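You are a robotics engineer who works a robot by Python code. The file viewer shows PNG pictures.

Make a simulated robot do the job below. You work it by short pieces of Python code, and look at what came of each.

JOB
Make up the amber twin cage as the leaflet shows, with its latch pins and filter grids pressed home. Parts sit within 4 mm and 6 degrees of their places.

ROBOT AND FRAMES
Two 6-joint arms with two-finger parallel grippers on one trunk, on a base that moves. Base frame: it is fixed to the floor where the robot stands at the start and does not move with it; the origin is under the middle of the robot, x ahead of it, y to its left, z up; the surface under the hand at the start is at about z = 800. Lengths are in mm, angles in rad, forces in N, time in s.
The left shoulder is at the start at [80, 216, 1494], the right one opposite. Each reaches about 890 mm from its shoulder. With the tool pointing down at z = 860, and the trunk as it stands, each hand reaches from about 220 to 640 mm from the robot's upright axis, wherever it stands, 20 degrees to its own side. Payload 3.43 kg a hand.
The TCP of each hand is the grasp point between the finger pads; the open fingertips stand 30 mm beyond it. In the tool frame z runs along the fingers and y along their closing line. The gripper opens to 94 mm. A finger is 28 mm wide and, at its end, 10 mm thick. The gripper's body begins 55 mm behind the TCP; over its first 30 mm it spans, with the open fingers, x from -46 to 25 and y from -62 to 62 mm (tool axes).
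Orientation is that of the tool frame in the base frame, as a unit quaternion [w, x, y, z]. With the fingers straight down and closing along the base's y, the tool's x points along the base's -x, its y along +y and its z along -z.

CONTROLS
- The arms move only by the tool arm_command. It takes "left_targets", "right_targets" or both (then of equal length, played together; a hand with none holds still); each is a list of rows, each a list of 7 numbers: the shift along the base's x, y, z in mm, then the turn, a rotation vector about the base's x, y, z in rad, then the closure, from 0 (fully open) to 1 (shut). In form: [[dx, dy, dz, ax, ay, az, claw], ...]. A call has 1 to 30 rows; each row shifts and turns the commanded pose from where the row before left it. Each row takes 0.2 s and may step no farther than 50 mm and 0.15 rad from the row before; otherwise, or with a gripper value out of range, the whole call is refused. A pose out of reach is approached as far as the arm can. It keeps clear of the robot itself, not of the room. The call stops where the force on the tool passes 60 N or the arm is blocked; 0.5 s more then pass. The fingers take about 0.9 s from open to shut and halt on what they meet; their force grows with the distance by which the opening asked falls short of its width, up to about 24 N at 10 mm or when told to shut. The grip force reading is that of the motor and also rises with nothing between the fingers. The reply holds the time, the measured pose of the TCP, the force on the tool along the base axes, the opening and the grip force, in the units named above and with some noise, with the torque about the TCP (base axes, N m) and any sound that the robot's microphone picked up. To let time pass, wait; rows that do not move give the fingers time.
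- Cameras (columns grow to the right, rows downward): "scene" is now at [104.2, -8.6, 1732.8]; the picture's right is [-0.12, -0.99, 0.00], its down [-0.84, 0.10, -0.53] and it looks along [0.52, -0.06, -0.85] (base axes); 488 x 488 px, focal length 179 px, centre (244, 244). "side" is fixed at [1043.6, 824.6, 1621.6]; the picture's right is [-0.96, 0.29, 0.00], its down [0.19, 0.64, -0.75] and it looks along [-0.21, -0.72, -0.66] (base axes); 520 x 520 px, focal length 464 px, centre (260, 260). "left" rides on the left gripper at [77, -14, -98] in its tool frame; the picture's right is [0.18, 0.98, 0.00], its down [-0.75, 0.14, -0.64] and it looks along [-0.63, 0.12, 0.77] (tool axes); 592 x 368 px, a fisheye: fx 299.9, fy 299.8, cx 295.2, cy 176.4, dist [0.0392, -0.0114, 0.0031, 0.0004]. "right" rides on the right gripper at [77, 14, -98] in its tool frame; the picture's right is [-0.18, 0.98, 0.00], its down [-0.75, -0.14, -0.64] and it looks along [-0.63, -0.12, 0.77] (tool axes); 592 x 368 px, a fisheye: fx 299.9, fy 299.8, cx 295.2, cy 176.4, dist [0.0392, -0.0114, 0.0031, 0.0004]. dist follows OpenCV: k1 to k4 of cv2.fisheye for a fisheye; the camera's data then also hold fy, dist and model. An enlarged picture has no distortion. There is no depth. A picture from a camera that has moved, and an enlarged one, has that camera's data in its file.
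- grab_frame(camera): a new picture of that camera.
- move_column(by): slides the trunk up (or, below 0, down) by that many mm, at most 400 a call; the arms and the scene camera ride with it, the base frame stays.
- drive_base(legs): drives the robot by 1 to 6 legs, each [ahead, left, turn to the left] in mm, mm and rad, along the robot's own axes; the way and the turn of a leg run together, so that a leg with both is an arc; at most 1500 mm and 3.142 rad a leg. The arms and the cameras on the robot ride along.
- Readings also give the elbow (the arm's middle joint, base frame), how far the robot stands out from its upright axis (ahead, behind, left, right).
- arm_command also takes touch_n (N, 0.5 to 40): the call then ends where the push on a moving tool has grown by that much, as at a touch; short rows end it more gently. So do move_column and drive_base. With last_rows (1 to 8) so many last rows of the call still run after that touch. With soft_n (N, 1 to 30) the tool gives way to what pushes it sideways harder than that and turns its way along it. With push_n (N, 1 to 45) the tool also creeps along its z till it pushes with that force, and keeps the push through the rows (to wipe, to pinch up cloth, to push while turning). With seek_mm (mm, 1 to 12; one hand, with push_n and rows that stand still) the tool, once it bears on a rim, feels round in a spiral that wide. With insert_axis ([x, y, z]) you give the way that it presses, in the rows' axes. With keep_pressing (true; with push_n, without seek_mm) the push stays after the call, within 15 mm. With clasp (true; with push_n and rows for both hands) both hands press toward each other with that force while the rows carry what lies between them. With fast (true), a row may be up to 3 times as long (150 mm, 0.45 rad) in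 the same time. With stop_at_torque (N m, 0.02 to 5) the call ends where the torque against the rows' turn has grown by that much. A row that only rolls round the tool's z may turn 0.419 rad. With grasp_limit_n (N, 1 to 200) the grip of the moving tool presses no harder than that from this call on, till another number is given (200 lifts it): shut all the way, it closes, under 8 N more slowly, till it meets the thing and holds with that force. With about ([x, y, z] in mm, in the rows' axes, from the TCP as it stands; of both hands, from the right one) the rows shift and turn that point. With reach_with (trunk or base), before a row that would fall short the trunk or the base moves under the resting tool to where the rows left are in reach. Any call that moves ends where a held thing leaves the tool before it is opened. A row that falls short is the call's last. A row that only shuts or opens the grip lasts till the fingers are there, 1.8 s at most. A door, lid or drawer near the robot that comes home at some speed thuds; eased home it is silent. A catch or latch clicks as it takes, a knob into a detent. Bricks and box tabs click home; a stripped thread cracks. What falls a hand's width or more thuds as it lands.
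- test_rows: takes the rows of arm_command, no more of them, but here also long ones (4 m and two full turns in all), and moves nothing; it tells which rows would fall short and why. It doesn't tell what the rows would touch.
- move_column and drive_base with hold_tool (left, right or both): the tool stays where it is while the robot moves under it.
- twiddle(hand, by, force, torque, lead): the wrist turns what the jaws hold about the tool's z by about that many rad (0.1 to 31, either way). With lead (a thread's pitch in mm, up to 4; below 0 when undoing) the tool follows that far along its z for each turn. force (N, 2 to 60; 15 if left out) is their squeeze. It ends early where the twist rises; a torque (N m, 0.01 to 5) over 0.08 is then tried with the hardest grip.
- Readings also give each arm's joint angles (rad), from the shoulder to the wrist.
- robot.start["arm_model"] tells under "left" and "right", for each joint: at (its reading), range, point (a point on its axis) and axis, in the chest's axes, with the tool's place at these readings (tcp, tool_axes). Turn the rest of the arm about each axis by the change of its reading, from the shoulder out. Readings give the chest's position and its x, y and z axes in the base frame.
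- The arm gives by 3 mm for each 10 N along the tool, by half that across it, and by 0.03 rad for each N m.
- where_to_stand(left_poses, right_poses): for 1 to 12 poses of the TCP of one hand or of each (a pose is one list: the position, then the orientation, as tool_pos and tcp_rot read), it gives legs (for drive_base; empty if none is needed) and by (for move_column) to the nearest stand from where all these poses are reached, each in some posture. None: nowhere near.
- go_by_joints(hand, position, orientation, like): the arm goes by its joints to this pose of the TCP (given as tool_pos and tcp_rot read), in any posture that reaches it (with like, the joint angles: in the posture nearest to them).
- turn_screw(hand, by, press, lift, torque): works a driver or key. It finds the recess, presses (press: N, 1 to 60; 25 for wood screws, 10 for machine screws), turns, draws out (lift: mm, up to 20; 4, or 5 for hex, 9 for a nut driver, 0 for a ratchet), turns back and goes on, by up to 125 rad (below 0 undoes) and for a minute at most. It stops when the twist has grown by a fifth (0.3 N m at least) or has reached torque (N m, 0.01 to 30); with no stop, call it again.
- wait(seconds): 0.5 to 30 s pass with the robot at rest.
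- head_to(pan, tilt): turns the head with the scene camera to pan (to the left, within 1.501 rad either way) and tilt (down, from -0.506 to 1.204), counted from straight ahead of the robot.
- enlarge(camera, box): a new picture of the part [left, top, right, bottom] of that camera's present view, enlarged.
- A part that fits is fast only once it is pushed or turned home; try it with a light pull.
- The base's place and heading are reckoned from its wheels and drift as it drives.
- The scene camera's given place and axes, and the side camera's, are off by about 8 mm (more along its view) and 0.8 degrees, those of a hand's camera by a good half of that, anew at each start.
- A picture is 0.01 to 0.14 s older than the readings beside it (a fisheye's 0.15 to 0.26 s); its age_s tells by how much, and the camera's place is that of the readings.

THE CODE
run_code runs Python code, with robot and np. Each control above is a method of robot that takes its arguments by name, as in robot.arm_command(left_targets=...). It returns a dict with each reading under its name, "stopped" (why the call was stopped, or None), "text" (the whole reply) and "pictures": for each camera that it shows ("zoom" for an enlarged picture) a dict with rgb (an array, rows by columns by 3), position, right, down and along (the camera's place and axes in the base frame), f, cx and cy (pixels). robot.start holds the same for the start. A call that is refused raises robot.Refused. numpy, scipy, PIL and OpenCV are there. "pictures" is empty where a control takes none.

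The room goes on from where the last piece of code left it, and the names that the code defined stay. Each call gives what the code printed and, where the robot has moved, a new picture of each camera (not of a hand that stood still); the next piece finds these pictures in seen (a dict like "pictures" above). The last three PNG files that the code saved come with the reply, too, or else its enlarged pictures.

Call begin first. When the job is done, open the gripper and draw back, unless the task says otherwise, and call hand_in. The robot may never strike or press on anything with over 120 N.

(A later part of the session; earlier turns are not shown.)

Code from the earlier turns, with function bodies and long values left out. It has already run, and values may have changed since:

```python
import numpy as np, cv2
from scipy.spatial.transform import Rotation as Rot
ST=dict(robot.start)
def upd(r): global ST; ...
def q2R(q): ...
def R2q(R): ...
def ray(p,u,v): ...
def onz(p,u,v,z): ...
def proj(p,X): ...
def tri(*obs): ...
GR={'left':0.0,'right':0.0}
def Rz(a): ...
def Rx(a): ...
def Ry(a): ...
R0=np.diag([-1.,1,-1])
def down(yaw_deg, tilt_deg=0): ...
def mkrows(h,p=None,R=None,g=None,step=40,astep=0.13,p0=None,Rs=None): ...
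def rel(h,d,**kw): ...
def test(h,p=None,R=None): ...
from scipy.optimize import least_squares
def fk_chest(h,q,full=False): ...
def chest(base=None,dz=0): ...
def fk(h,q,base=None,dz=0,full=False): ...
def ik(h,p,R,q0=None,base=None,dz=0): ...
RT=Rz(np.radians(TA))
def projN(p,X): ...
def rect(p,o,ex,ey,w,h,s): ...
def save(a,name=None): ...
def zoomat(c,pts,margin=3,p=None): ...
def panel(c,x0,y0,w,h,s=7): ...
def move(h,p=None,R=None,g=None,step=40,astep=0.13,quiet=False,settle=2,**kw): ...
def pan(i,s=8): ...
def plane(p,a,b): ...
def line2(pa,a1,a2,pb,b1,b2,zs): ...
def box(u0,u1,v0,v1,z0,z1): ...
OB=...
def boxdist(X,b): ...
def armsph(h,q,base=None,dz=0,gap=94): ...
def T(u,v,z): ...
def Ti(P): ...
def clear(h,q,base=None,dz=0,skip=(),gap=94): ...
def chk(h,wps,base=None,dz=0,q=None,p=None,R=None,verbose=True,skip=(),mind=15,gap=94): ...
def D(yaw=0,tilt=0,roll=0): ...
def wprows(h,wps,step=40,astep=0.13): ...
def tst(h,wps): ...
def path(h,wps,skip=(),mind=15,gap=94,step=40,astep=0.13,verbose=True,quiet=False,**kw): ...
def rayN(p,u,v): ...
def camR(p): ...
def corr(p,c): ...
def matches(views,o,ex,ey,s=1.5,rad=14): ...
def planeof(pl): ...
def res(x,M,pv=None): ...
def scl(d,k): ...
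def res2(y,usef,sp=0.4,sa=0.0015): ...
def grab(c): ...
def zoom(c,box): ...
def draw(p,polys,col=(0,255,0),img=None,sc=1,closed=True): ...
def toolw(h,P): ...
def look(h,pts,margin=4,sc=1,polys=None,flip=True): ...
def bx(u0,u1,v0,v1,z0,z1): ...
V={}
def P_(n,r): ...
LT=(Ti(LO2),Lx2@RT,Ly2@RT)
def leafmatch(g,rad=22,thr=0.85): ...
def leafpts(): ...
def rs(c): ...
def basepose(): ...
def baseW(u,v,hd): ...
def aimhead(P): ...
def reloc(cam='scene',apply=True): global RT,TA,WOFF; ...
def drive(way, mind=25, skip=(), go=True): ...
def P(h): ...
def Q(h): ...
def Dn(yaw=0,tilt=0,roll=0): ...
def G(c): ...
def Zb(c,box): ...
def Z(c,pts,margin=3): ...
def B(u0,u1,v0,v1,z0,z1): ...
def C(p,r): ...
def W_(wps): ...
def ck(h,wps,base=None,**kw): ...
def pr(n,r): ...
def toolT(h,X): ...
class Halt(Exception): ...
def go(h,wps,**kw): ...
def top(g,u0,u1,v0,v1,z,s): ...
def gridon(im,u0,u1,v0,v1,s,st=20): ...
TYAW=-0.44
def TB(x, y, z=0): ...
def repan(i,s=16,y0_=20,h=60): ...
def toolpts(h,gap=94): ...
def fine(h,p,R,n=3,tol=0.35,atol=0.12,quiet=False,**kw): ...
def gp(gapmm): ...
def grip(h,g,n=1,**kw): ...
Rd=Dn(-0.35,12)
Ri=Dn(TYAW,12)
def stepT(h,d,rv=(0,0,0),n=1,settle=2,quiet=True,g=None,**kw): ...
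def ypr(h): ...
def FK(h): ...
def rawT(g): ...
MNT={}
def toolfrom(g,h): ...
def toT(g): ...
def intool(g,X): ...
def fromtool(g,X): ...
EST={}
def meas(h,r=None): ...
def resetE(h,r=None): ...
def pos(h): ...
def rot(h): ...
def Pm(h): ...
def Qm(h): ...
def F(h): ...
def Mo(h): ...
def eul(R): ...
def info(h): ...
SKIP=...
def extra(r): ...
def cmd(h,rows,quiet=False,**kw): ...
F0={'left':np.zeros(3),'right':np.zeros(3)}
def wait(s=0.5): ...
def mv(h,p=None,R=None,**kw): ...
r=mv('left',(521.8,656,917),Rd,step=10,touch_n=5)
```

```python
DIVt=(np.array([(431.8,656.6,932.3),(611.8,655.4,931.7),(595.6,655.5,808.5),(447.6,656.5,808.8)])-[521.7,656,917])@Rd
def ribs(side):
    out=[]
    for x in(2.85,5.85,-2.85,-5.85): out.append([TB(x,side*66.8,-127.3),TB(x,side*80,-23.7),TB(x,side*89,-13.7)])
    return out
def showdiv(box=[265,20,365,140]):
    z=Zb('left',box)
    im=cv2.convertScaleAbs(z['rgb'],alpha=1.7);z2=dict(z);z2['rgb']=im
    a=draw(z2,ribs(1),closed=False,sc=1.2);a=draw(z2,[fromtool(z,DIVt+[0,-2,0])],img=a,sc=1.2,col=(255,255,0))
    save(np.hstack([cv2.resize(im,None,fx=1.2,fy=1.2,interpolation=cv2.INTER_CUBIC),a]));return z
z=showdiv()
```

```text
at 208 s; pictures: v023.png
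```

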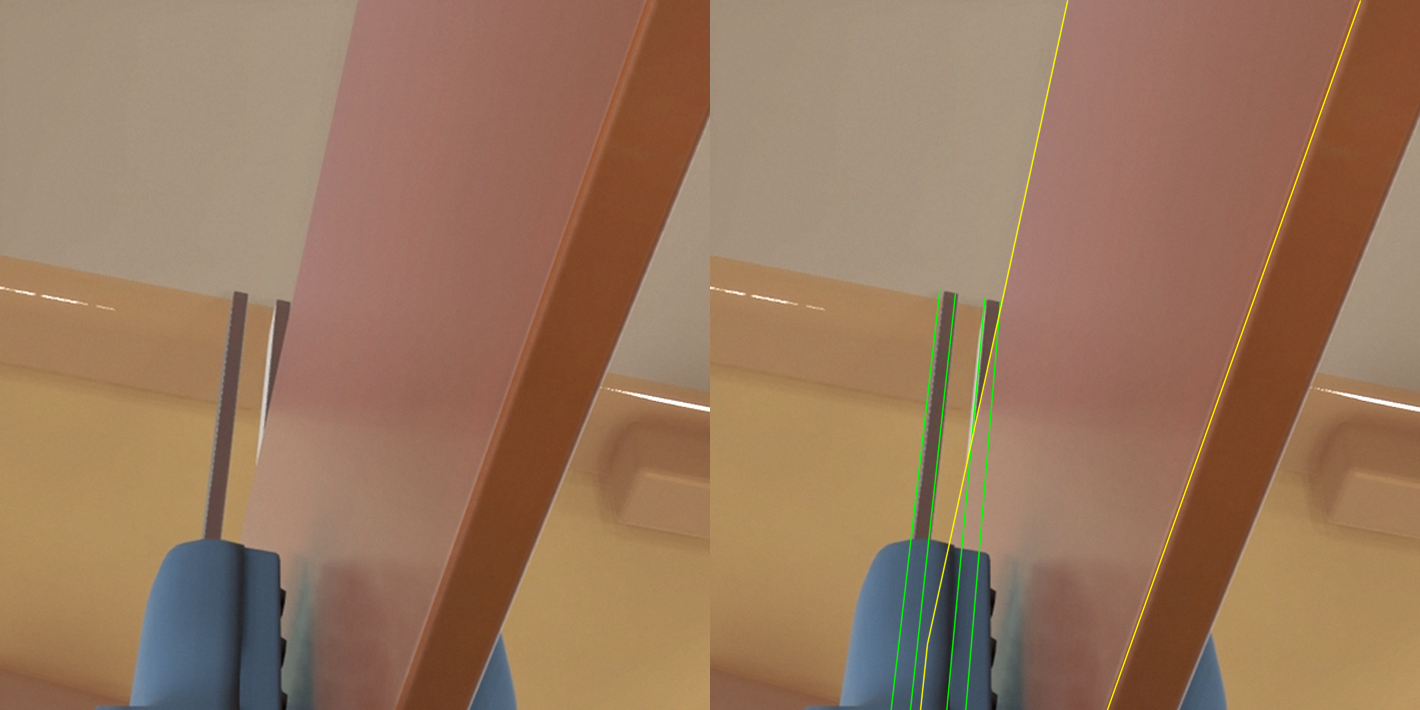

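```python
r=mv('left',(748.3,155.3,960),Ri,step=4,touch_n=3)
z=showdiv([255,40,355,160])
```

```text
left cmd [748.2 155.  959.7] meas [748.  154.  958.6] ypr [ -0.7 -11.7  -0.1] F [-0.7 -0.  -1.2] M [0.03 0.02 0.02] gap 8.0 gf 24.0 t 211.2
at 211 s; pictures: scene, left, side, v024.png
```

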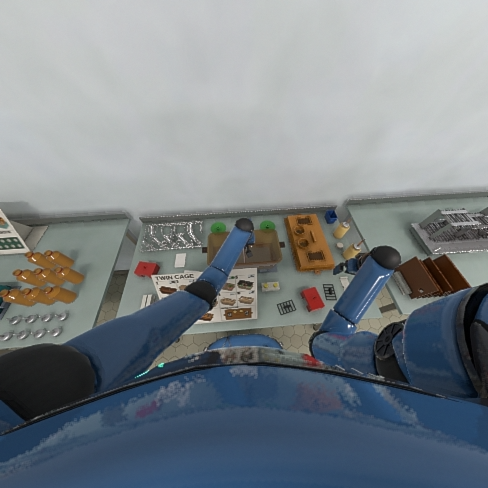

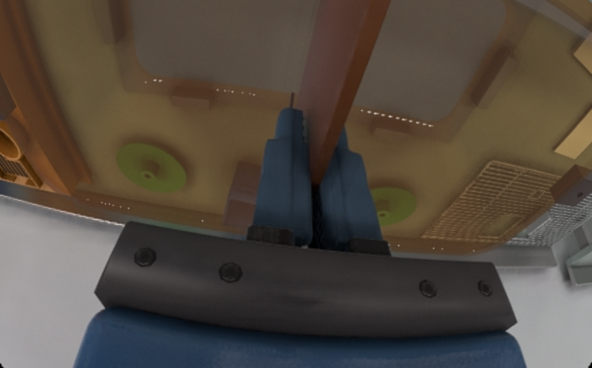

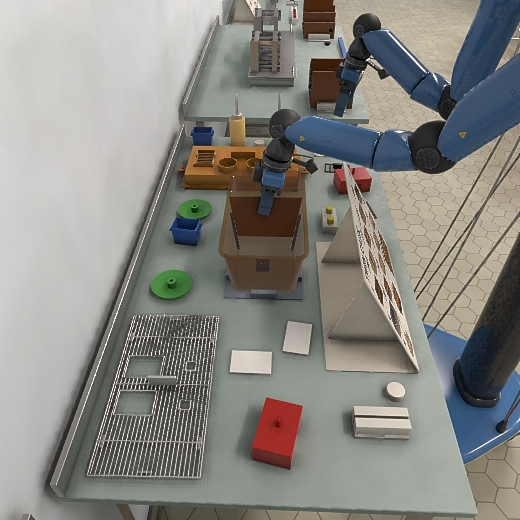

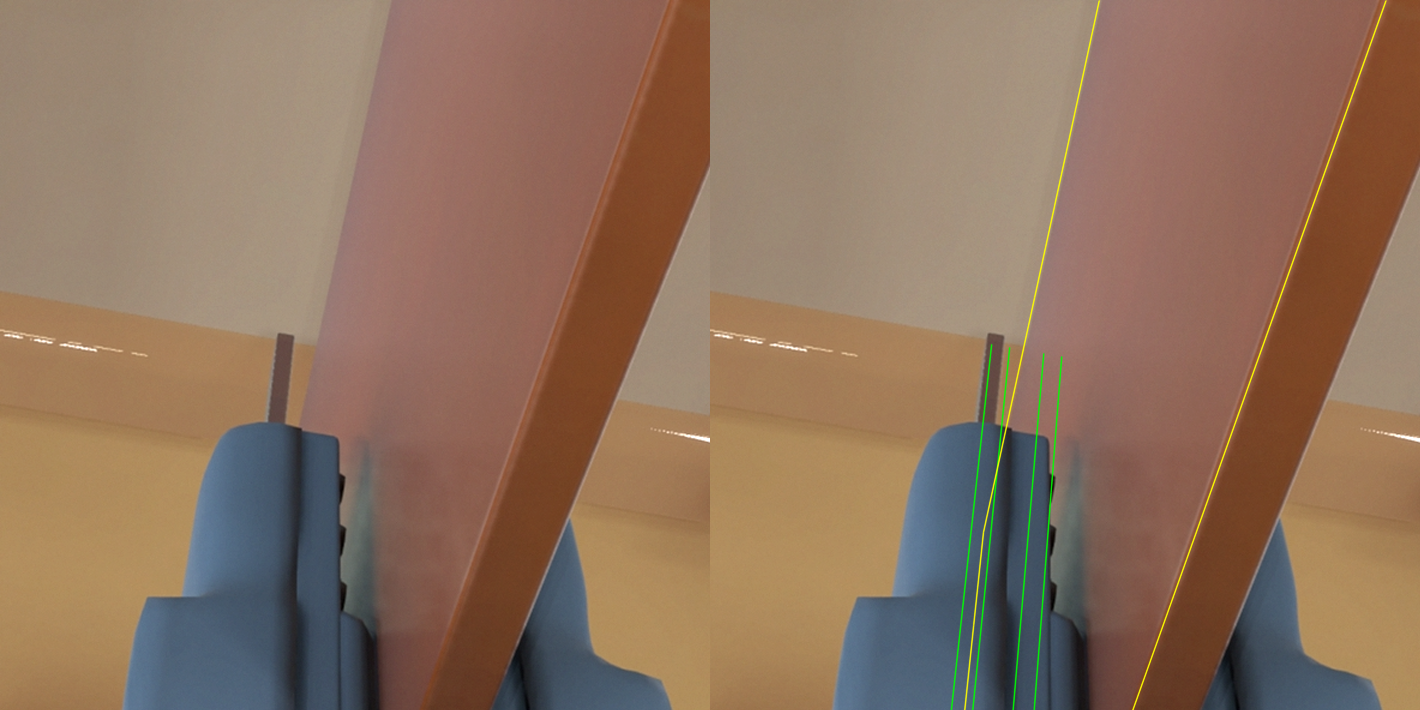

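```python
r=mv('left',(748.3,155.3,913),Ri,step=3,touch_n=3)
wait();print(F('left'))
zs=Zb('side',[205,150,325,300])
```

```text
| stopped in row 17 (left hand): the force on the tool changed by as much as was asked; the commanded pose now lies on the row's line, as far along as the tool got
STOPPED: stopped in row 17 (left hand): the force on the tool changed by as much as was asked; the commanded pose now lies on the row's line, as far along as the tool got
left cmd [749.  153.6 916.3] meas [749.  153.6 916.3] ypr [ -0.7 -11.9  -0.1] F [ 0.5  1.  -0.6] M [ 0.   -0.03  0.05] gap 8.0 gf 24.1 t 215.1
[-0.983  0.404 -1.2  ]
at 216 s; pictures: scene, left, side, 421_zoom.png
```

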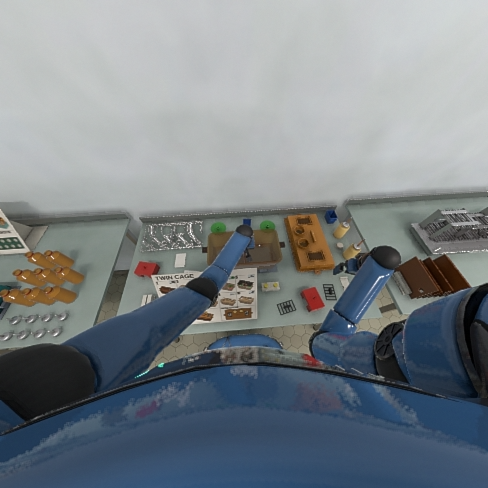

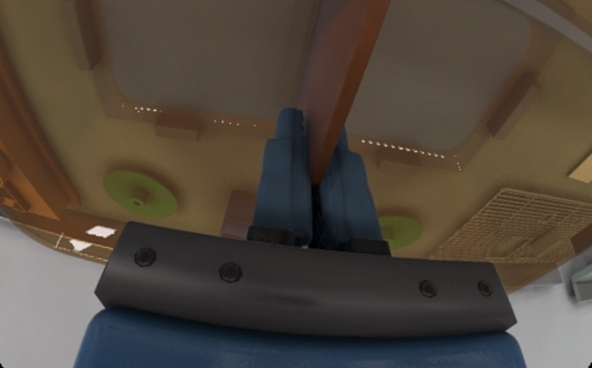

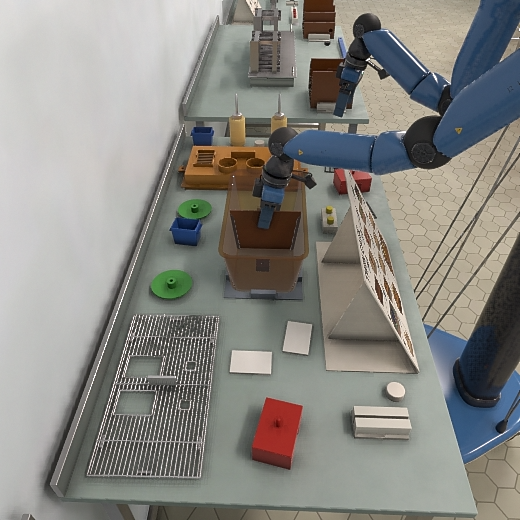

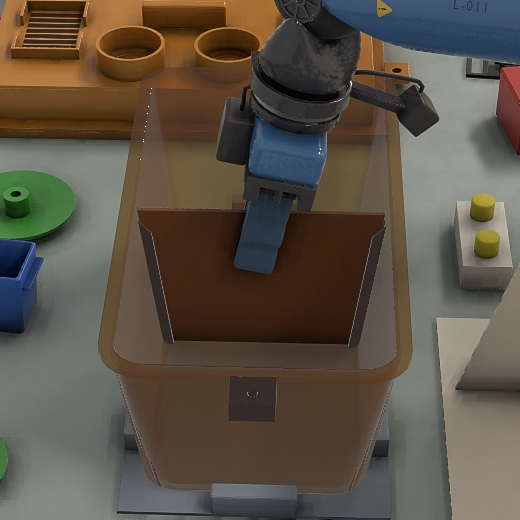

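```python
import re
def cmd(h,rows,quiet=False,**kw):
    r=None
    for i in range(0,len(rows),30):
        rr=rows[i:i+30]
        r=upd(robot.arm_command(**{h+'_targets':rr},**kw));GR[h]=rr[-1][6]
        if 'out of reach' in r['text'] and not r['stopped']: r['stopped']='reach'
        E=EST[h];st=r['stopped'] or ''
        if 'lies on the row' in st and not any(k in kw for k in('push_n','soft_n','about','last_rows')) and np.linalg.norm(np.array(rr)[:,:3].sum(0))>1 and np.abs(np.array(rr)[:,3:6]).sum()<0.03:
            d=np.array(rr)[:,:3].sum(0);d/=np.linalg.norm(d);E['mp'],E['mR']=meas(h,r)
            E['p']=E['p']+d*((E['mp']-E['p'])@d);r['stopped']='touch row '+re.search(r'row (\d+)',st).group(1)+'/%d'%len(rr)
        elif st or any(k in kw for k in('push_n','soft_n','seek_mm','about','reach_with')): resetE(h,r)
        else:
            moved=False
            for x in rr:
                E['p']=E['p']+x[:3];E['R']=Rot.from_rotvec(x[3:6]).as_matrix()@E['R'];moved|=bool(np.linalg.norm(x[:3])>2 or np.linalg.norm(x[3:6])>0.02)
            E['mp'],E['mR']=meas(h,r)
            settled=len(rr)>1 and not any(rr[-1][:6])
            if moved and settled and np.linalg.norm(np.array(ST[h+'_contact_force'])-F0[h])<3:
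                E['n']=min(E['n']+1,4);k=1/E['n']
                E['p']=E['p']+k*(E['mp']-E['p']);E['R']=Rot.from_rotvec(k*Rot.from_matrix(E['mR']@E['R'].T).as_rotvec()).as_matrix()@E['R']
        e=[l for l in r['text'].split('\n') if not any(l.startswith(s) for s in SKIP+('stopped in row',))]
        if e: print('  |',' | '.join(e))
        if r['stopped']: print('STOPPED:',r['stopped']);quiet=False;break
    if not quiet: info(h)
    return r
grip('left',gp(30));F0['left']=np.zeros(3)
mv('left',(748.3,155.3,1000),Ri,step=20)
go('left',[((748,250,1040),Dn(-80,0))],gap=30,skip=());wait()
a=Z('left',B(805,845,135,175,890,940));b=Z('left',B(650,690,135,175,890,940))
save(cv2.convertScaleAbs(np.hstack([a['rgb'],b['rgb']]),alpha=1.6));V['dv']=(a,b)
```

```text
left cmd [749.  153.6 916.3] meas [748.5 154.  915.6] ypr [ -0.6 -11.8  -0.1] F [-1. -0.  0.] M [0.01 0.01 0.03] gap 30.1 gf 0.2 t 216.4
left cmd [748.  157.  999.6] meas [747.7 158.6 999.1] ypr [ -0.5 -11.7  -0.1] F [0.2 0.5 0.3] M [ 0.01 -0.02  0.04] gap 30.1 gf 0.0 t 218.2
[ 748.  250. 1040.] err 0.0 mar 0.17 [-0.3   0.52  0.    1.31 -0.   -1.83 -1.08] clr (32, 'tub', 'finger')
left cmd [ 748.1  250.2 1039.8] meas [ 748.2  250.7 1039.4] ypr [-79.9  -0.   -0.1] F [-0.5 -0.7 -0.6] M [-0.02  0.02  0.02] gap 30.1 gf 0.2 t 221.1
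at 222 s; pictures: scene, left, side, v025.png
```

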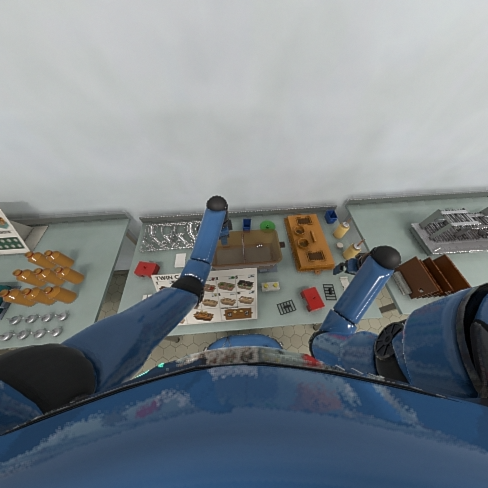

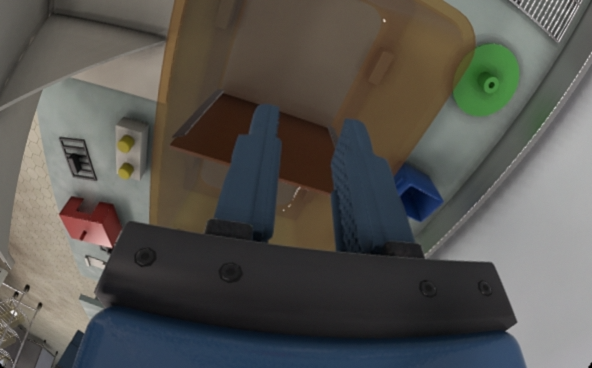

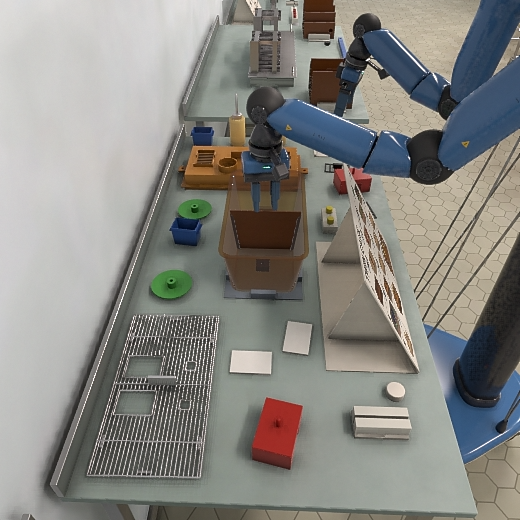

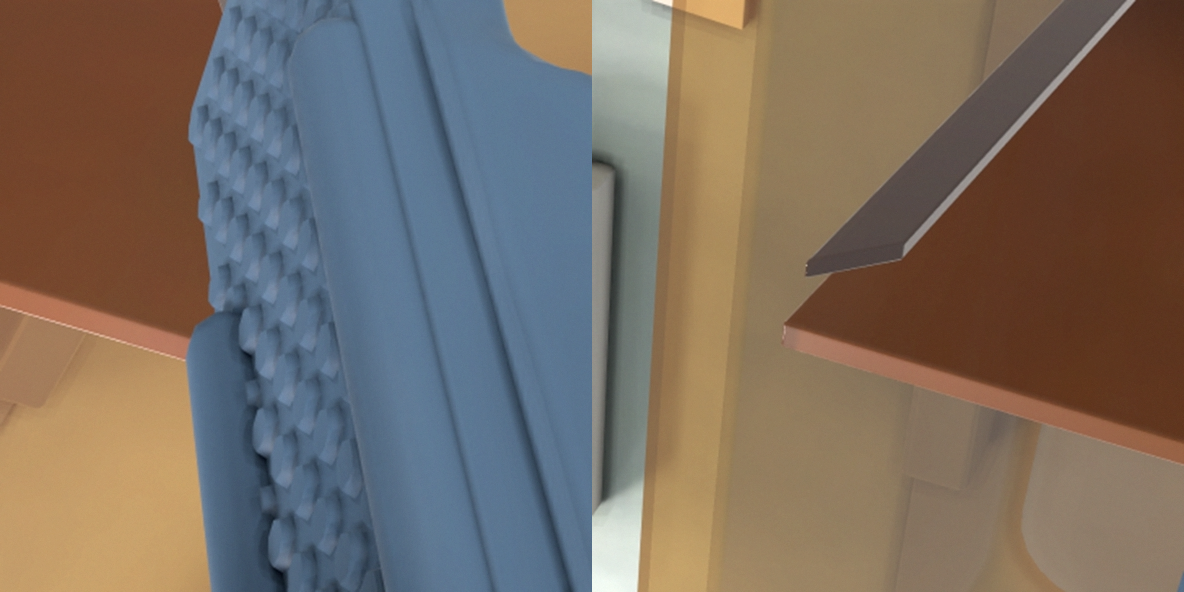

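```python
# finer tub model: four walls and the divider
del OB['tub']
def obox(c,hs,R=None): return (np.array(c,float),np.array(hs,float),np.eye(3) if R is None else R)
Ry_=Rz(np.radians(TYAW));a7=np.radians(7.3)
OB['tubF']=obox(TB(0,-85,-65),(2,185,66),Ry_@Ry(-a7));OB['tubB']=obox(TB(0,85,-65),(2,185,66),Ry_@Ry(a7))
OB['tubL']=obox(TB(-171.5,0,-65),(98,2,66),Ry_@Rx(-a7));OB['tubR']=obox(TB(171.5,0,-65),(98,2,66),Ry_@Rx(a7))
OB['rimF']=obox(TB(0,-97,-3),(5,188,3),Ry_);OB['rimB']=obox(TB(0,97,-3),(5,188,3),Ry_);OB['rimL']=obox(TB(-183.5,0,-3),(101,5,3),Ry_);OB['rimR']=obox(TB(183.5,0,-3),(101,5,3),Ry_)
del OB['lugs'];OB['lugL']=obox(TB(-200,0,-8),(15,15,8),Ry_);OB['lugR']=obox(TB(200,0,-8),(15,15,8),Ry_)
OB['divd']=obox(TB(0,0,-69),(90,2,62),Ry_)
OB['leaf']=obox(LT[0]+210*LT[1]+150*LT[2]+[2,0,-1],(3,213,154),Ry(np.radians(30)))
def column(by):
    r=upd(robot.move_column(by=float(by)));extra(r)
    for h in('left','right'): resetE(h)
    print('stopped',r['stopped'],'chest z',ST['chest position'][2],ST['trunk travel left (down, up)']);return r
Rp=Dn(90,-18)
def tcp_for_tip(tip,R): return np.array(tip,float)-30*R[:,2]
pk=tcp_for_tip((477.9,587.6,807.5),Rp);pl=tcp_for_tip(TB(-40,0,-123),Rp);print(pk,pl)
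wp=[((748,450,1040),Dn(0,0)),((660,640,1020),Dn(60,-5)),((478,650,960),Rp),(pk+[0,0,60],Rp),(pk,Rp),(pk+[0,20,120],Rp),((700,640,990),Rp),((748,450,1000),Rp),(pl+[0,0,160],Rp),(pl,Rp)]
ck('left',wp,skip=('table',),gap=56)
print();ck('left',wp[2:],skip=('table',),gap=56,dz=-60,p=T(660,640,960),R=RT@Dn(60,-5))
```

```text
[477.9   596.871 836.032] [748.607 204.569 844.232]
[ 748.  450. 1040.] err 0.0 mar 0.12 [ 0.09  0.44  0.    1.44  0.   -1.88 -0.07] clr (58, 'leaf', 'fore')
[ 660.  640. 1020.] err 0.0 mar 0.08 [ 0.54  0.39  0.    1.46  0.05 -1.92  0.54] clr (57, 'leaf', 'fore')
[478. 650. 960.] err 0.0 mar 0.02 [ 0.93  0.06  0.    1.69  0.21 -1.99  0.72] clr (40, 'leaf', 'cam')
[478. 597. 896.] err 0.0 mar 0.08 [ 0.83 -0.05  0.    1.61  0.22 -1.79  0.78] clr (21, 'leaf', 'cam')
[478. 597. 836.] err 0.0 mar 0.31 [ 0.83 -0.01  0.    1.37  0.21 -1.6   0.74] clr (-8, 'leaf', 'cam')
[478. 617. 956.] err 0.0 mar 0.03 [ 0.87 -0.01  0.    1.76  0.22 -1.98  0.78] clr (8, 'leaf', 'cam')
[700. 640. 990.] err 0.0 mar 0.04 [ 0.59  0.54  0.    1.09  0.27 -1.79  1.04] clr (24, 'leaf', 'cam')
[ 748.  450. 1000.] err 0.0 mar 0.20 [ 0.21  0.45  0.    1.26  0.31 -1.77  1.43] clr (44, 'leaf', 'fore')
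[ 749.  205. 1004.] err 0.0 mar 0.24 [-0.26  0.49  0.    1.21  0.3  -1.61  1.88] clr (30, 'tubL', 'finger')
[749. 205. 844.] err 8.9 mar 0.18 [-0.27  0.75  0.    0.22  0.38 -0.9   1.63] clr (17, 'tubF', 'body')

[478. 650. 960.] err 40.8 mar 0.00 [ 0.92  0.03  0.    1.82  0.23 -2.01  0.76] clr (15, 'leaf', 'cam')
[478. 597. 896.] err 24.8 mar 0.00 [ 0.83 -0.05  0.    1.8   0.23 -1.97  0.82] clr (21, 'leaf', 'cam')
[478. 597. 836.] err 0.0 mar 0.13 [ 0.83 -0.05  0.    1.61  0.22 -1.79  0.78] clr (-8, 'leaf', 'cam')
[478. 617. 956.] err 36.6 mar 0.00 [ 0.86 -0.04  0.    1.9   0.24 -2.01  0.82] clr (8, 'leaf', 'cam')
[700. 640. 990.] err 35.0 mar 0.00 [ 0.59  0.55  0.    1.26  0.29 -1.97  1.1 ] clr (7, 'leaf', 'cam')
[ 748.  450. 1000.] err 0.0 mar 0.03 [ 0.21  0.48  0.    1.42  0.33 -1.94  1.49] clr (7, 'leaf', 'fore')
[ 749.  205. 1004.] err 0.0 mar 0.08 [-0.26  0.51  0.    1.37  0.31 -1.78  1.94] clr (5, 'leaf', 'fore')
[749. 205. 844.] err 0.0 mar 0.31 [-0.26  0.55  0.    0.79  0.32 -1.27  1.77] clr (-35, 'leaf', 'fore')
at 222 s; pictures: none, as the robot has not moved
```

```python
print(ST['trunk travel left (down, up)'],basepose())
Rp1=Dn(68,-22);Rp2=Dn(90,-22)
pk=tcp_for_tip((477.9,587.6,808.3),Rp1);pl=tcp_for_tip(TB(-40,0,-122.5),Rp2)
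wp=[((660,660,1000),Dn(60,-5)),((500,680,930),Rp1),(pk+[0,15,60],Rp1),(pk,Rp1),(pk+[0,30,60],Rp1),((520,690,930),Rp1),((700,660,990),Dn(80,-18)),((748,450,1000),Rp2),(pl+[0,0,150],Rp2),(pl,Rp2)]
for b in[(165,200,-14),(168,170,-12)]:
    ck('left',wp,skip=('table',),gap=56,base=b,dz=12,p=T(748,450,1040),R=RT@Dn(0,0));print()
```

```text
[-825.0, 15.0] (np.float64(162.2764934118946), np.float64(198.77387606440035), np.float64(-1.1659078191783188))
[ 660.  660. 1000.] err 0.0 mar 0.09 [ 0.9   0.33  0.    1.45  0.03 -1.86  0.4 ] clr (49, 'leaf', 'fore')
[500. 680. 930.] err 0.0 mar 0.07 [ 1.24  0.21  0.    1.35  0.08 -1.94  0.21] clr (50, 'leaf', 'cam')
[482. 613. 896.] err 0.0 mar 0.09 [ 1.18  0.04  0.    1.46  0.1  -1.87  0.26] clr (36, 'divh', 'finger')
[482. 598. 836.] err 0.0 mar 0.23 [ 1.16  0.06  0.    1.24  0.1  -1.67  0.27] clr (6, 'leaf', 'cam')
[482. 628. 896.] err 0.0 mar 0.14 [ 1.2   0.07  0.    1.42  0.09 -1.87  0.24] clr (22, 'divh', 'finger')
[520. 690. 930.] err 0.0 mar 0.10 [ 1.21  0.27  0.    1.26  0.09 -1.91  0.23] clr (39, 'divh', 'finger')
[700. 660. 990.] err 0.0 mar 0.09 [ 0.92  0.53  0.    1.07  0.21 -1.83  0.75] clr (64, 'leaf', 'fore')
[ 748.  450. 1000.] err 0.0 mar 0.14 [ 0.54  0.34  0.    1.39  0.38 -1.83  1.36] clr (36, 'leaf', 'fore')
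[749. 207. 994.] err 0.0 mar 0.20 [ 0.01  0.31  0.    1.41  0.37 -1.62  1.84] clr (26, 'rimL', 'finger')
[749. 207. 844.] err 0.0 mar 0.47 [ 0.01  0.45  0.    0.7   0.42 -1.1   1.62] clr (-5, 'leaf', 'fore')

[ 660.  660. 1000.] err 0.0 mar 0.10 [ 0.9   0.39  0.    1.36  0.03 -1.83  0.37] clr (51, 'leaf', 'fore')
[500. 680. 930.] err 0.0 mar 0.10 [ 1.23  0.29  0.    1.24  0.07 -1.91  0.18] clr (50, 'leaf', 'cam')
[482. 613. 896.] err 0.0 mar 0.11 [ 1.18  0.11  0.    1.38  0.08 -1.86  0.23] clr (36, 'divh', 'finger')
[482. 598. 836.] err 0.0 mar 0.25 [ 1.15  0.13  0.    1.16  0.09 -1.66  0.23] clr (6, 'leaf', 'cam')
[482. 628. 896.] err 0.0 mar 0.16 [ 1.2   0.14  0.    1.33  0.08 -1.85  0.2 ] clr (22, 'divh', 'finger')
[520. 690. 930.] err 0.0 mar 0.13 [ 1.2   0.35  0.    1.15  0.07 -1.88  0.2 ] clr (39, 'divh', 'finger')
[700. 660. 990.] err 0.0 mar 0.13 [ 0.92  0.6   0.    0.95  0.2  -1.79  0.71] clr (66, 'hutL', 'finger')
[ 748.  450. 1000.] err 0.0 mar 0.15 [ 0.55  0.37  0.    1.34  0.37 -1.83  1.3 ] clr (39, 'leaf', 'fore')
[749. 207. 994.] err 0.0 mar 0.19 [ 0.03  0.31  0.    1.41  0.38 -1.65  1.79] clr (26, 'rimL', 'finger')
[749. 207. 844.] err 0.0 mar 0.45 [ 0.03  0.44  0.    0.71  0.42 -1.12  1.57] clr (-7, 'leaf', 'fore')
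at 222 s; pictures: none, as the robot has not moved
```

```python
z=Zb('side',[230,0,520,290]);S,lab=armsph('left',ST['left_joint angles']);X=Ti(S[:,:3])
im=cv2.resize(z['rgb'],None,fx=1.8,fy=1.8,interpolation=cv2.INTER_CUBIC)
for x,r_ in zip(X,S[:,3]):
    if r_==0: continue
    u,v=projN(z,x[None]);d=(x-z['position'])@z['along'];cv2.circle(im,(int(u[0]*1.8),int(v[0]*1.8)),int(1.8*z['f']*r_/d),(0,255,0),1)
im=draw(z,[[LT[0]+[0,0,5],LT[0]+420*LT[1]+[0,0,5]]],img=im,sc=1.8,col=(255,0,0))
save(im)
```

```text
at 222 s; pictures: v026.png
```

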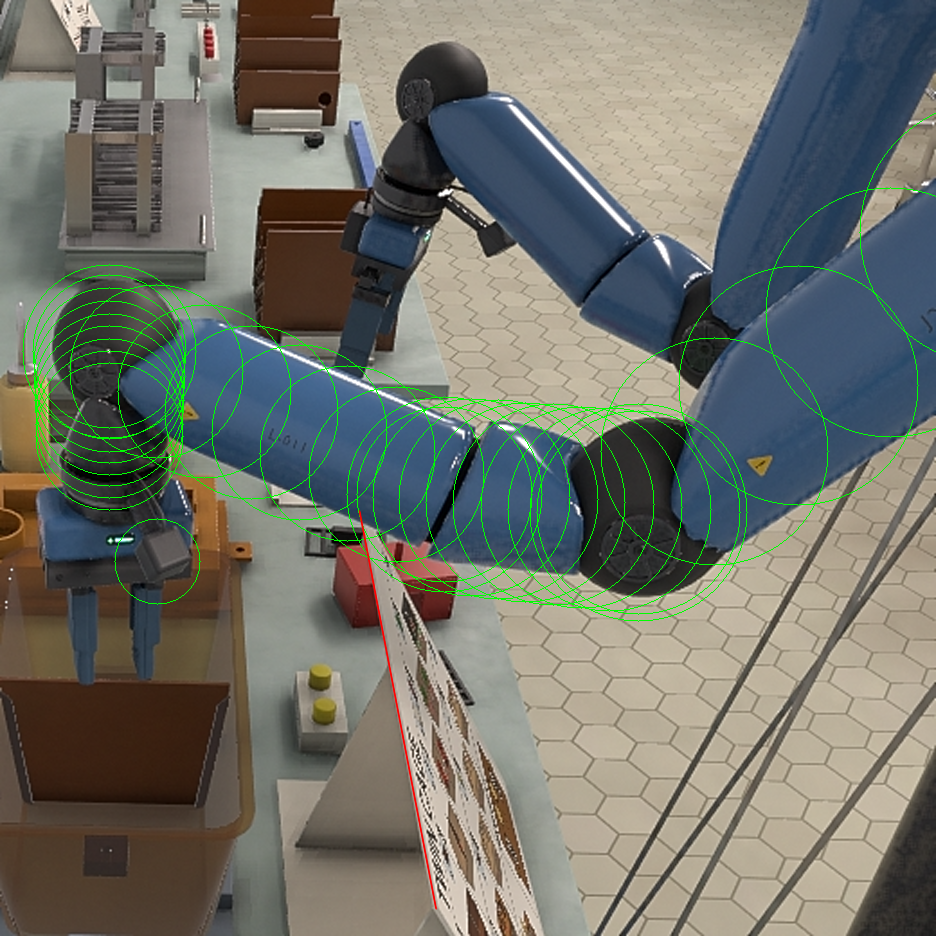

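```python
def armsph(h,q,base=None,dz=0,gap=94):
    Pp,R,pts=fk(h,q,base,dz,True);S=[];lab=[]
    for a,b,r,r2,n in((pts[1],pts[3],62,54,'upper'),(pts[3],pts[4],52,48,'fore'),(pts[4],pts[5],46,42,'fore'),(pts[5],Pp-R[:,2]*150,42,42,'wrist')):
        for t in np.linspace(0,1,10): S.append([*(a+(b-a)*t),r+(r2-r)*t]);lab.append(n)
    tp=toolpts(h,gap);S=np.vstack([S,np.c_[Pp+tp[:,:3]@R.T,tp[:,3]]])
    lab+=['cam' if x[3] else('body' if x[2]<-54 else 'finger') for x in tp]
    return S,lab
def armclr(h,q,base,dz=0):
    S,lab=armsph(h,q,base,dz);S=S[:40];return float((boxdist(Ti(S[:,:3]),OB['leaf'])-S[:,3]).min())
def evalpose(h,p,R,b,dz=0,q0=None):
    q0=np.array([0,0.4,0,1.0,0,-1.4,0]) if q0 is None else q0
    q,e,m=ik(h,T(*p),RT@R,q0,baseW(*b),dz);return q,e,m,armclr(h,q,baseW(*b),dz)
Rp2=Dn(90,-15);pl=tcp_for_tip(TB(-40,0,-122.5),Rp2)
for b in[(162,199,-1.2),(165,200,-5),(165,200,-10),(170,300,-15),(170,300,-20),(170,350,-25),(170,100,0),(150,100,0),(170,0,15)]:
    out=[]
    for p,R in[(pl,Rp2),(TB(-110,0,-47),Dn(90,0)),((710,679,882),Dn(0,0)),((710,679,882),Dn(0,10))]:
        q,e,m,c=evalpose('left',p,R,b,12);out.append('e%.0f elb%.2f clr%.0f'%(e,q[3],c))
    print(b,out)
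```

```text
(162, 199, -1.2) ['e16 elb0.22 clr43', 'e0 elb0.68 clr41', 'e0 elb0.44 clr67', 'e0 elb0.77 clr45']
(165, 200, -5) ['e4 elb0.22 clr46', 'e0 elb0.84 clr30', 'e0 elb0.62 clr52', 'e0 elb0.86 clr38']
(165, 200, -10) ['e0 elb0.56 clr19', 'e0 elb0.97 clr21', 'e0 elb0.72 clr43', 'e0 elb0.92 clr31']
(170, 300, -15) ['e0 elb0.28 clr47', 'e0 elb0.89 clr28', 'e0 elb1.12 clr37', 'e0 elb1.25 clr39']
(170, 300, -20) ['e0 elb0.63 clr17', 'e0 elb1.01 clr19', 'e0 elb1.17 clr29', 'e0 elb1.29 clr32']
(170, 350, -25) ['e0 elb0.58 clr25', 'e0 elb0.99 clr21', 'e0 elb1.29 clr35', 'e0 elb1.40 clr40']
(170, 100, 0) ['e0 elb0.28 clr39', 'e0 elb0.87 clr26', 'e33 elb0.22 clr72', 'e15 elb0.22 clr64']
(150, 100, 0) ['e13 elb0.22 clr41', 'e0 elb0.71 clr37', 'e44 elb0.22 clr71', 'e26 elb0.22 clr64']
(170, 0, 15) ['e37 elb0.22 clr36', 'e8 elb0.22 clr73', 'e106 elb0.22 clr53', 'e90 elb0.22 clr51']
at 222 s; pictures: none, as the robot has not moved
```

```python
_drive=drive
def drive(way,**kw):
    ok=_drive(way,**kw)
    for h in('left','right'): resetE(h)
    if not ok: raise Halt('drive')
go('left',[((748,450,1040),Dn(0,0)),((660,660,1000),Dn(60,-5)),((520,700,960),Dn(68,-10))],gap=30)
column(14)
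b=basepose();drive([(b[0],b[1],-8.5)]);z=reloc()
for p,R in[(pl,Rp2),(TB(-110,0,-47),Dn(90,0)),((710,679,882),Dn(0,0))]: print(evalpose('left',p,R,basepose()))
```

```text
[ 748.  450. 1040.] err 0.0 mar 0.12 [ 0.09  0.44  0.    1.44  0.   -1.88 -0.07] clr (68, 'leaf', 'fore')
[ 660.  660. 1000.] err 0.0 mar 0.12 [ 0.57  0.41  0.    1.36  0.04 -1.85  0.5 ] clr (65, 'leaf', 'cam')
[520. 700. 960.] err 0.0 mar 0.11 [ 0.86  0.2   0.    1.53  0.06 -1.9   0.37] clr (52, 'leaf', 'cam')
left cmd [520.3 699.8 959.5] meas [521.2 699.1 958. ] ypr [68.   9.7  0.1] F [-0.5 -0.3 -0.5] M [-0.05  0.   -0.01] gap 30.1 gf 0.1 t 227.2
stopped None chest z 1506.6 [-839.0, 1.0]
legs [[0.0, 0.0, -0.13]] clear (26, 'leaf', 'cam', 'left')
stopped: None base [163.9 199.9  -8.4]
reloc n 120 shift [ 0.3 -0.8] deg -0.13 res 0.05
base [163.8 199.8  -8.3]
(array([-0.152,  0.614,  0.   ,  0.438,  0.299, -0.995,  1.712]), 3.906819166344359e-13, 0.40313532145750414, 28.75832270903331)
(array([-0.134,  0.45 ,  0.   ,  0.916, -0.   , -1.367,  1.85 ]), 3.677484432182769e-13, 0.6404466301909117, 24.578205217900972)
(array([ 0.711,  0.572,  0.   ,  0.675, -0.   , -1.248, -0.566]), 1.4661532197867612e-13, 0.6404804372650857, 47.45062456907793)
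at 231 s; pictures: scene, right, left, side, 449_zoom.png
```

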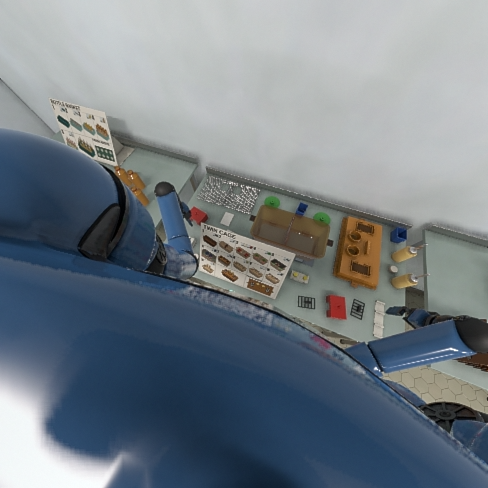

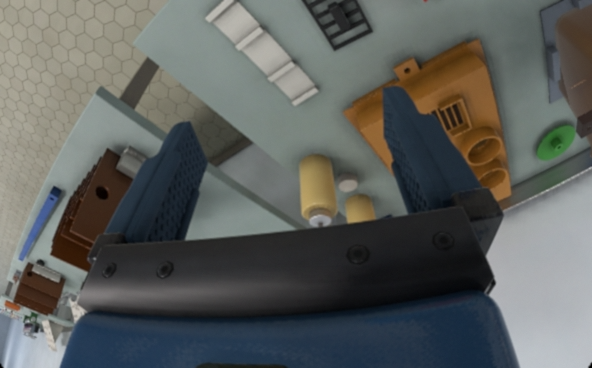

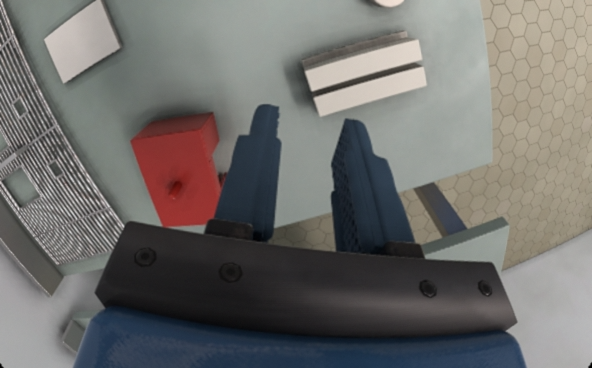

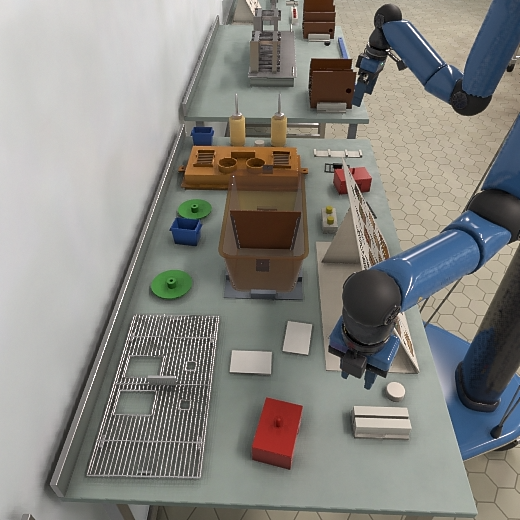

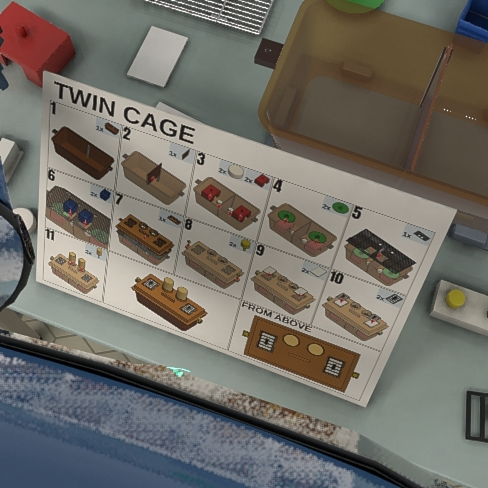

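```python
V['h1']=G('left');V['h1z']=Z('left',B(645,775,620,740,800,875))
pr('holder top',tri((V['d1z'],341,345),(V['h1'],320,116)))
for tl in(-15,-20):
  for yw in(30,40,50,60,70):
    R=Dn(yw,tl);p=tcp_for_tip((477.9,587.6,808),R);q,e,m=ik('left',T(*p),RT@R);print(tl,yw,round(e),round(m,2),clear('left',q,skip=('table',),gap=54))
```

```text
holder top [572.7 677.4 830.9] [0.0, 0.0]
-15 30 0 0.41 (4, 'divh', 'finger')
-15 40 0 0.41 (12, 'divh', 'finger')
-15 50 0 0.41 (13, 'divh', 'finger')
-15 60 0 0.42 (11, 'leaf', 'cam')
-15 70 0 0.43 (4, 'leaf', 'cam')
-20 30 0 0.36 (3, 'divh', 'finger')
-20 40 0 0.35 (9, 'divh', 'finger')
-20 50 0 0.36 (9, 'divh', 'finger')
-20 60 0 0.36 (9, 'leaf', 'cam')
-20 70 0 0.37 (3, 'leaf', 'cam')
at 231 s; pictures: 453_zoom.png
```

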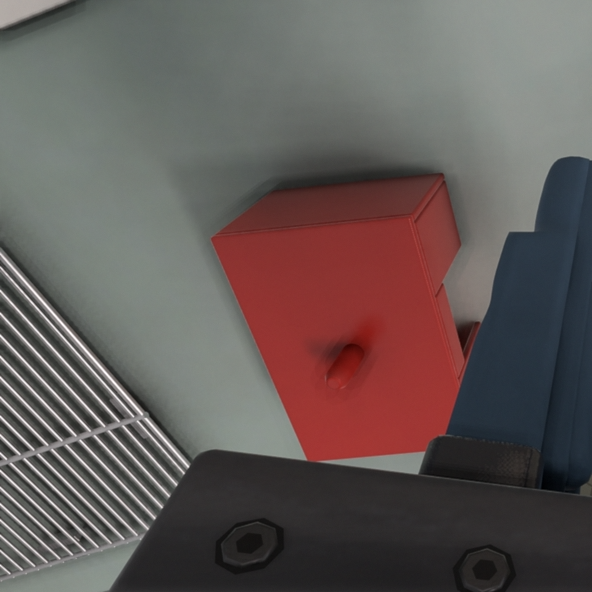

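```python
OB['divh']=box(471,574,633,679,800,831)
def circ(c,r,n=48,R=None):
    a=np.linspace(0,2*np.pi,n,endpoint=False);X=np.c_[r*np.cos(a),r*np.sin(a),0*a]
    return np.array(c,float)+(X if R is None else X@R.T)
def tv(g,c,half,s=None,polys=(),gain=1.0,ticks=5):
    # top view of plane z=c[2]; up = +u, right = -v
    s=s or 560/(2*half);c=np.array(c,float)
    im=rect(g,(c[0]+half,c[1]+half,c[2]),(0,-1,0),(-1,0,0),2*half,2*half,s);im=cv2.convertScaleAbs(im,alpha=gain)
    o=g['position']
    for Pp in polys:
        Pp=np.array(Pp,float);Pp=o+(Pp-o)*((c[2]-o[2])/(Pp[:,2]-o[2]))[:,None]
        xy=np.c_[(c[1]+half-Pp[:,1])*s,(c[0]+half-Pp[:,0])*s]
        cv2.polylines(im,[(xy*16).round().astype(np.int32)],True,(0,255,0),1,cv2.LINE_AA,4)
    m=int(half*s);cv2.drawMarker(im,(m,m),(255,0,255),cv2.MARKER_CROSS,12,1)
    cv2.putText(im,'%.1f px/mm'%s,(5,15),0,0.45,(255,255,0),1)
    return im
def fitcirc(g,c,r,sign=0,win=3.0,arc=None,chan=None,fixr=False):
    # fit a circle in the plane z=c[2] to the strongest radial edges
    c=np.array(c,float);img=g['rgb'].astype(np.float32) if chan is None else chan.astype(np.float32)
    for it in range(3):
        a=np.radians(np.arange(0,360,4.) if arc is None else np.arange(arc[0],arc[1],3.));w=win/(1+it*0.7);t=np.linspace(-w,w,61)
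        X=c+np.stack([(r+t)*np.cos(a)[:,None],(r+t)*np.sin(a)[:,None],np.zeros((len(a),61))],-1)
        u,v=projN(g,X);pf=cv2.remap(img,(u-.5).astype(np.float32),(v-.5).astype(np.float32),cv2.INTER_LINEAR)
        pf=cv2.GaussianBlur(pf,(7,1),1.5);d=np.gradient(pf,axis=1)
        if sign: d=(d.sum(-1) if d.ndim==3 else d)*sign
        else: d=np.linalg.norm(d,axis=-1) if d.ndim==3 else np.abs(d)
        k=d.argmax(1);ok=(k>1)&(k<59)&(d.max(1)>0.25*np.median(d.max(1)));Xe=X[np.arange(len(a)),k][ok,:2]
        f=lambda x:np.linalg.norm(Xe-x[:2],axis=1)-(r if fixr else x[2])
        s=least_squares(f,[c[0],c[1],r],loss='cauchy',f_scale=0.25);c[:2]=s.x[:2];r=r if fixr else s.x[2]
    return c,r,float(np.mean(np.abs(s.fun)<0.4))
Rp1=Dn(50,-15);pk=tcp_for_tip((477.9,587.6,808),Rp1)
grip('left',gp(54))
go('left',[((490,660,920),Rp1),(pk+[0,0,55],Rp1)],gap=54,step=25);wait()
z=Z('left',C((477.9,587.6,818.5),32));c,r_,q_=fitcirc(z,(477.9,587.6,819),17.5);print(c,r_,q_,intool(z,c));V['p1']=z
save(tv(z,c,30,polys=[circ(c,r_),circ(c-[0,0,18],r_)]))
```

```text
left cmd [582.8 651.4 972.4] meas [582.5 650.7 971.6] ypr [60.8  9.7  0.1] F [-0.7  0.2 -0.7] M [0.   0.02 0.04] gap 54.0 gf 0.1 t 231.8
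[490. 660. 920.] err 0.0 mar 0.12 [ 1.02  0.1   0.    1.49  0.   -1.85  0.  ] clr (35, 'leaf', 'cam')
[483. 594. 892.] err 0.0 mar 0.18 [ 0.91 -0.04  0.    1.56  0.03 -1.78  0.12] clr (12, 'leaf', 'body')
NOT RUN
Traceback (most recent call last):
  File "code57", line 34, in <module>
    go('left',[((490,660,920),Rp1),(pk+[0,0,55],Rp1)],gap=54,step=25);wait()
    ~~^^^^^^^^^^^^^^^^^^^^^^^^^^^^^^^^^^^^^^^^^^^^^^^^^^^^^^^^^^^^^^^
  File "code35", line 4, in go
    if not path(h,W_(wps),**kw): raise Halt('go')
                                 ^^^^^^^^^^^^^^^^
Halt: go
at 232 s; pictures: scene, left, side
```

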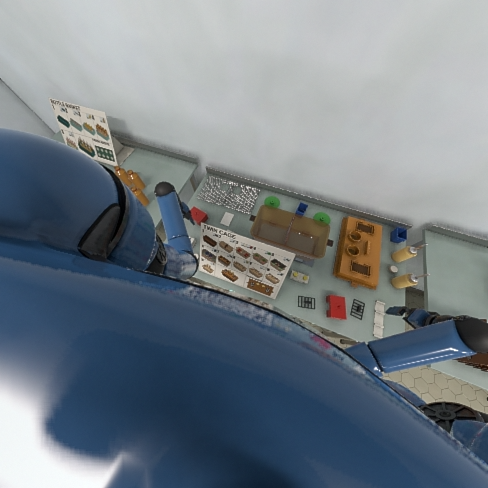

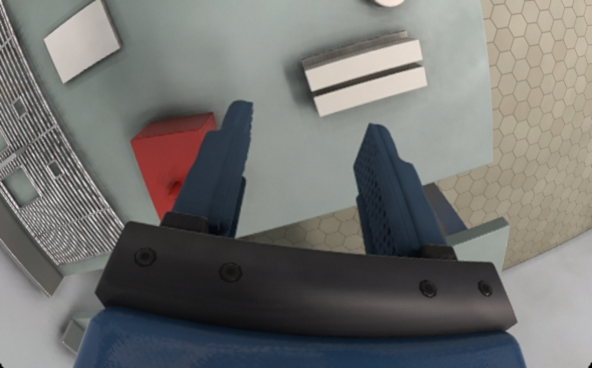

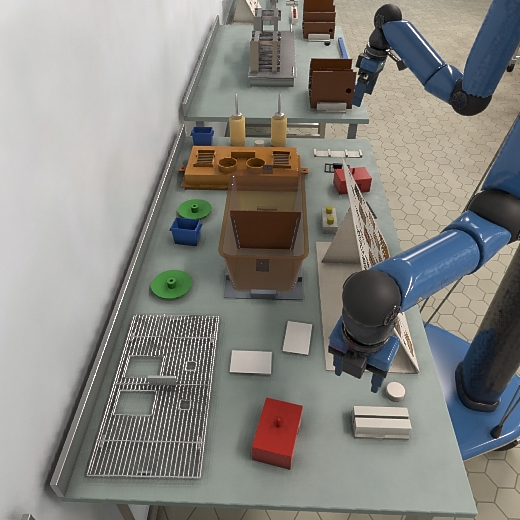

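```python
go('left',[((490,660,920),Rp1),(pk-55*Rp1[:,2]+[0,5,0],Rp1)],gap=54,step=25);wait()
z=Z('left',C((477.9,587.6,818.5),32));c,r_,q_=fitcirc(z,(477.9,587.6,819),17.5);print(c,r_,q_,intool(z,c));V['p1']=z
save(tv(z,c,30,polys=[circ(c,r_),circ(c-[0,0,18],r_)]))
```

```text
[490. 660. 920.] err 0.0 mar 0.12 [ 1.02  0.1   0.    1.49  0.   -1.85  0.  ] clr (35, 'leaf', 'cam')
[492. 609. 890.] err 0.0 mar 0.20 [ 0.92  0.01  0.    1.5   0.03 -1.77  0.1 ] clr (27, 'divh', 'finger')
left cmd [491.2 609.2 890.1] meas [490.3 609.  890.2] ypr [50.  14.8 -0. ] F [-0.8  0.4 -0.1] M [ 0.02  0.02 -0.02] gap 54.0 gf 0.1 t 233.9
[480.89 587.32 819.  ] 17.72120189031075 0.9555555555555556 [ 4.24  -6.646 75.059]
at 234 s; pictures: scene, left, side, v027.png
```

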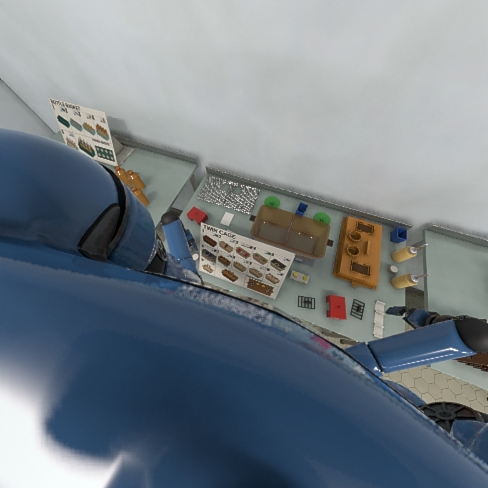

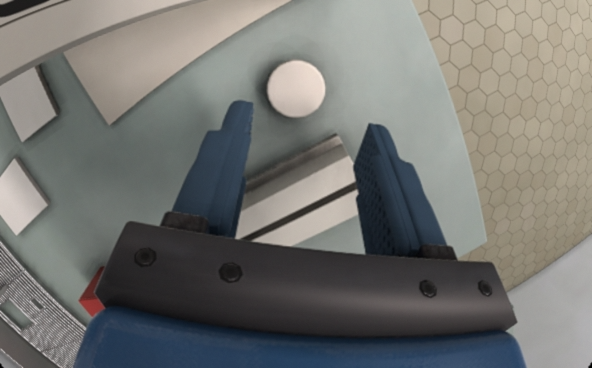

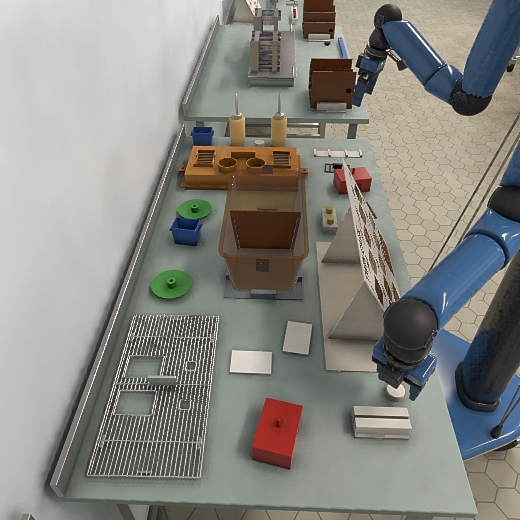

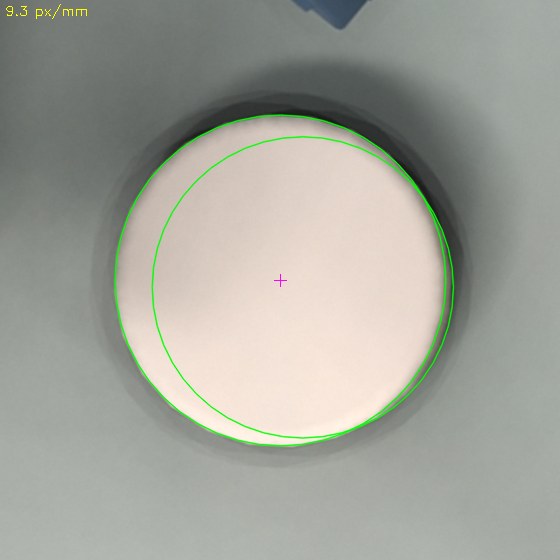

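```python
pk=tcp_for_tip((480.9,587.3,807.5),Rp1)
print(ck('left',[(pk,Rp1)],gap=54,skip=('table',),mind=8))
r=mv('left',pk,Rp1,step=8,touch_n=4)
if r['stopped']: raise Halt()
grip('left',gp(38));grip('left',1.0,2)
pkm=Pm('left')
mv('left',pk-55*Rp1[:,2]+[0,5,0],Rp1,step=15);wait()
z=Zb('left',[220,40,400,220]);V['p1h']=z
```

```text
[486. 593. 836.] err 0.0 mar 0.33 [ 0.9   0.01  0.    1.33  0.03 -1.59  0.12] clr (8, 'divh', 'finger')
True
left cmd [485.8 592.6 836.5] meas [485.5 591.2 836.5] ypr [50.  14.8 -0.2] F [-0.9 -0.2 -0.5] M [ 0.01 -0.02 -0.03] gap 54.0 gf 0.1 t 237.2
left cmd [485.8 592.6 836.5] meas [485.6 591.2 836.2] ypr [50.  14.8 -0.2] F [0.1 0.1 0.1] M [ 0.01 -0.01  0.  ] gap 38.0 gf 0.0 t 238.0
left cmd [485.8 592.6 836.5] meas [485.8 591.2 836. ] ypr [50.  14.8 -0.1] F [-0.2  0.2 -0.3] M [-0.01 -0.03 -0.01] gap 33.6 gf 24.3 t 239.0
left cmd [494.8 609.  889.9] meas [494.2 608.7 890.7] ypr [50.1 15.2  0.1] F [-1.   0.6 -0.2] M [ 0.02 -0.03 -0.03] gap 33.6 gf 23.9 t 240.3
at 241 s; pictures: scene, left, side, 473_zoom.png
```

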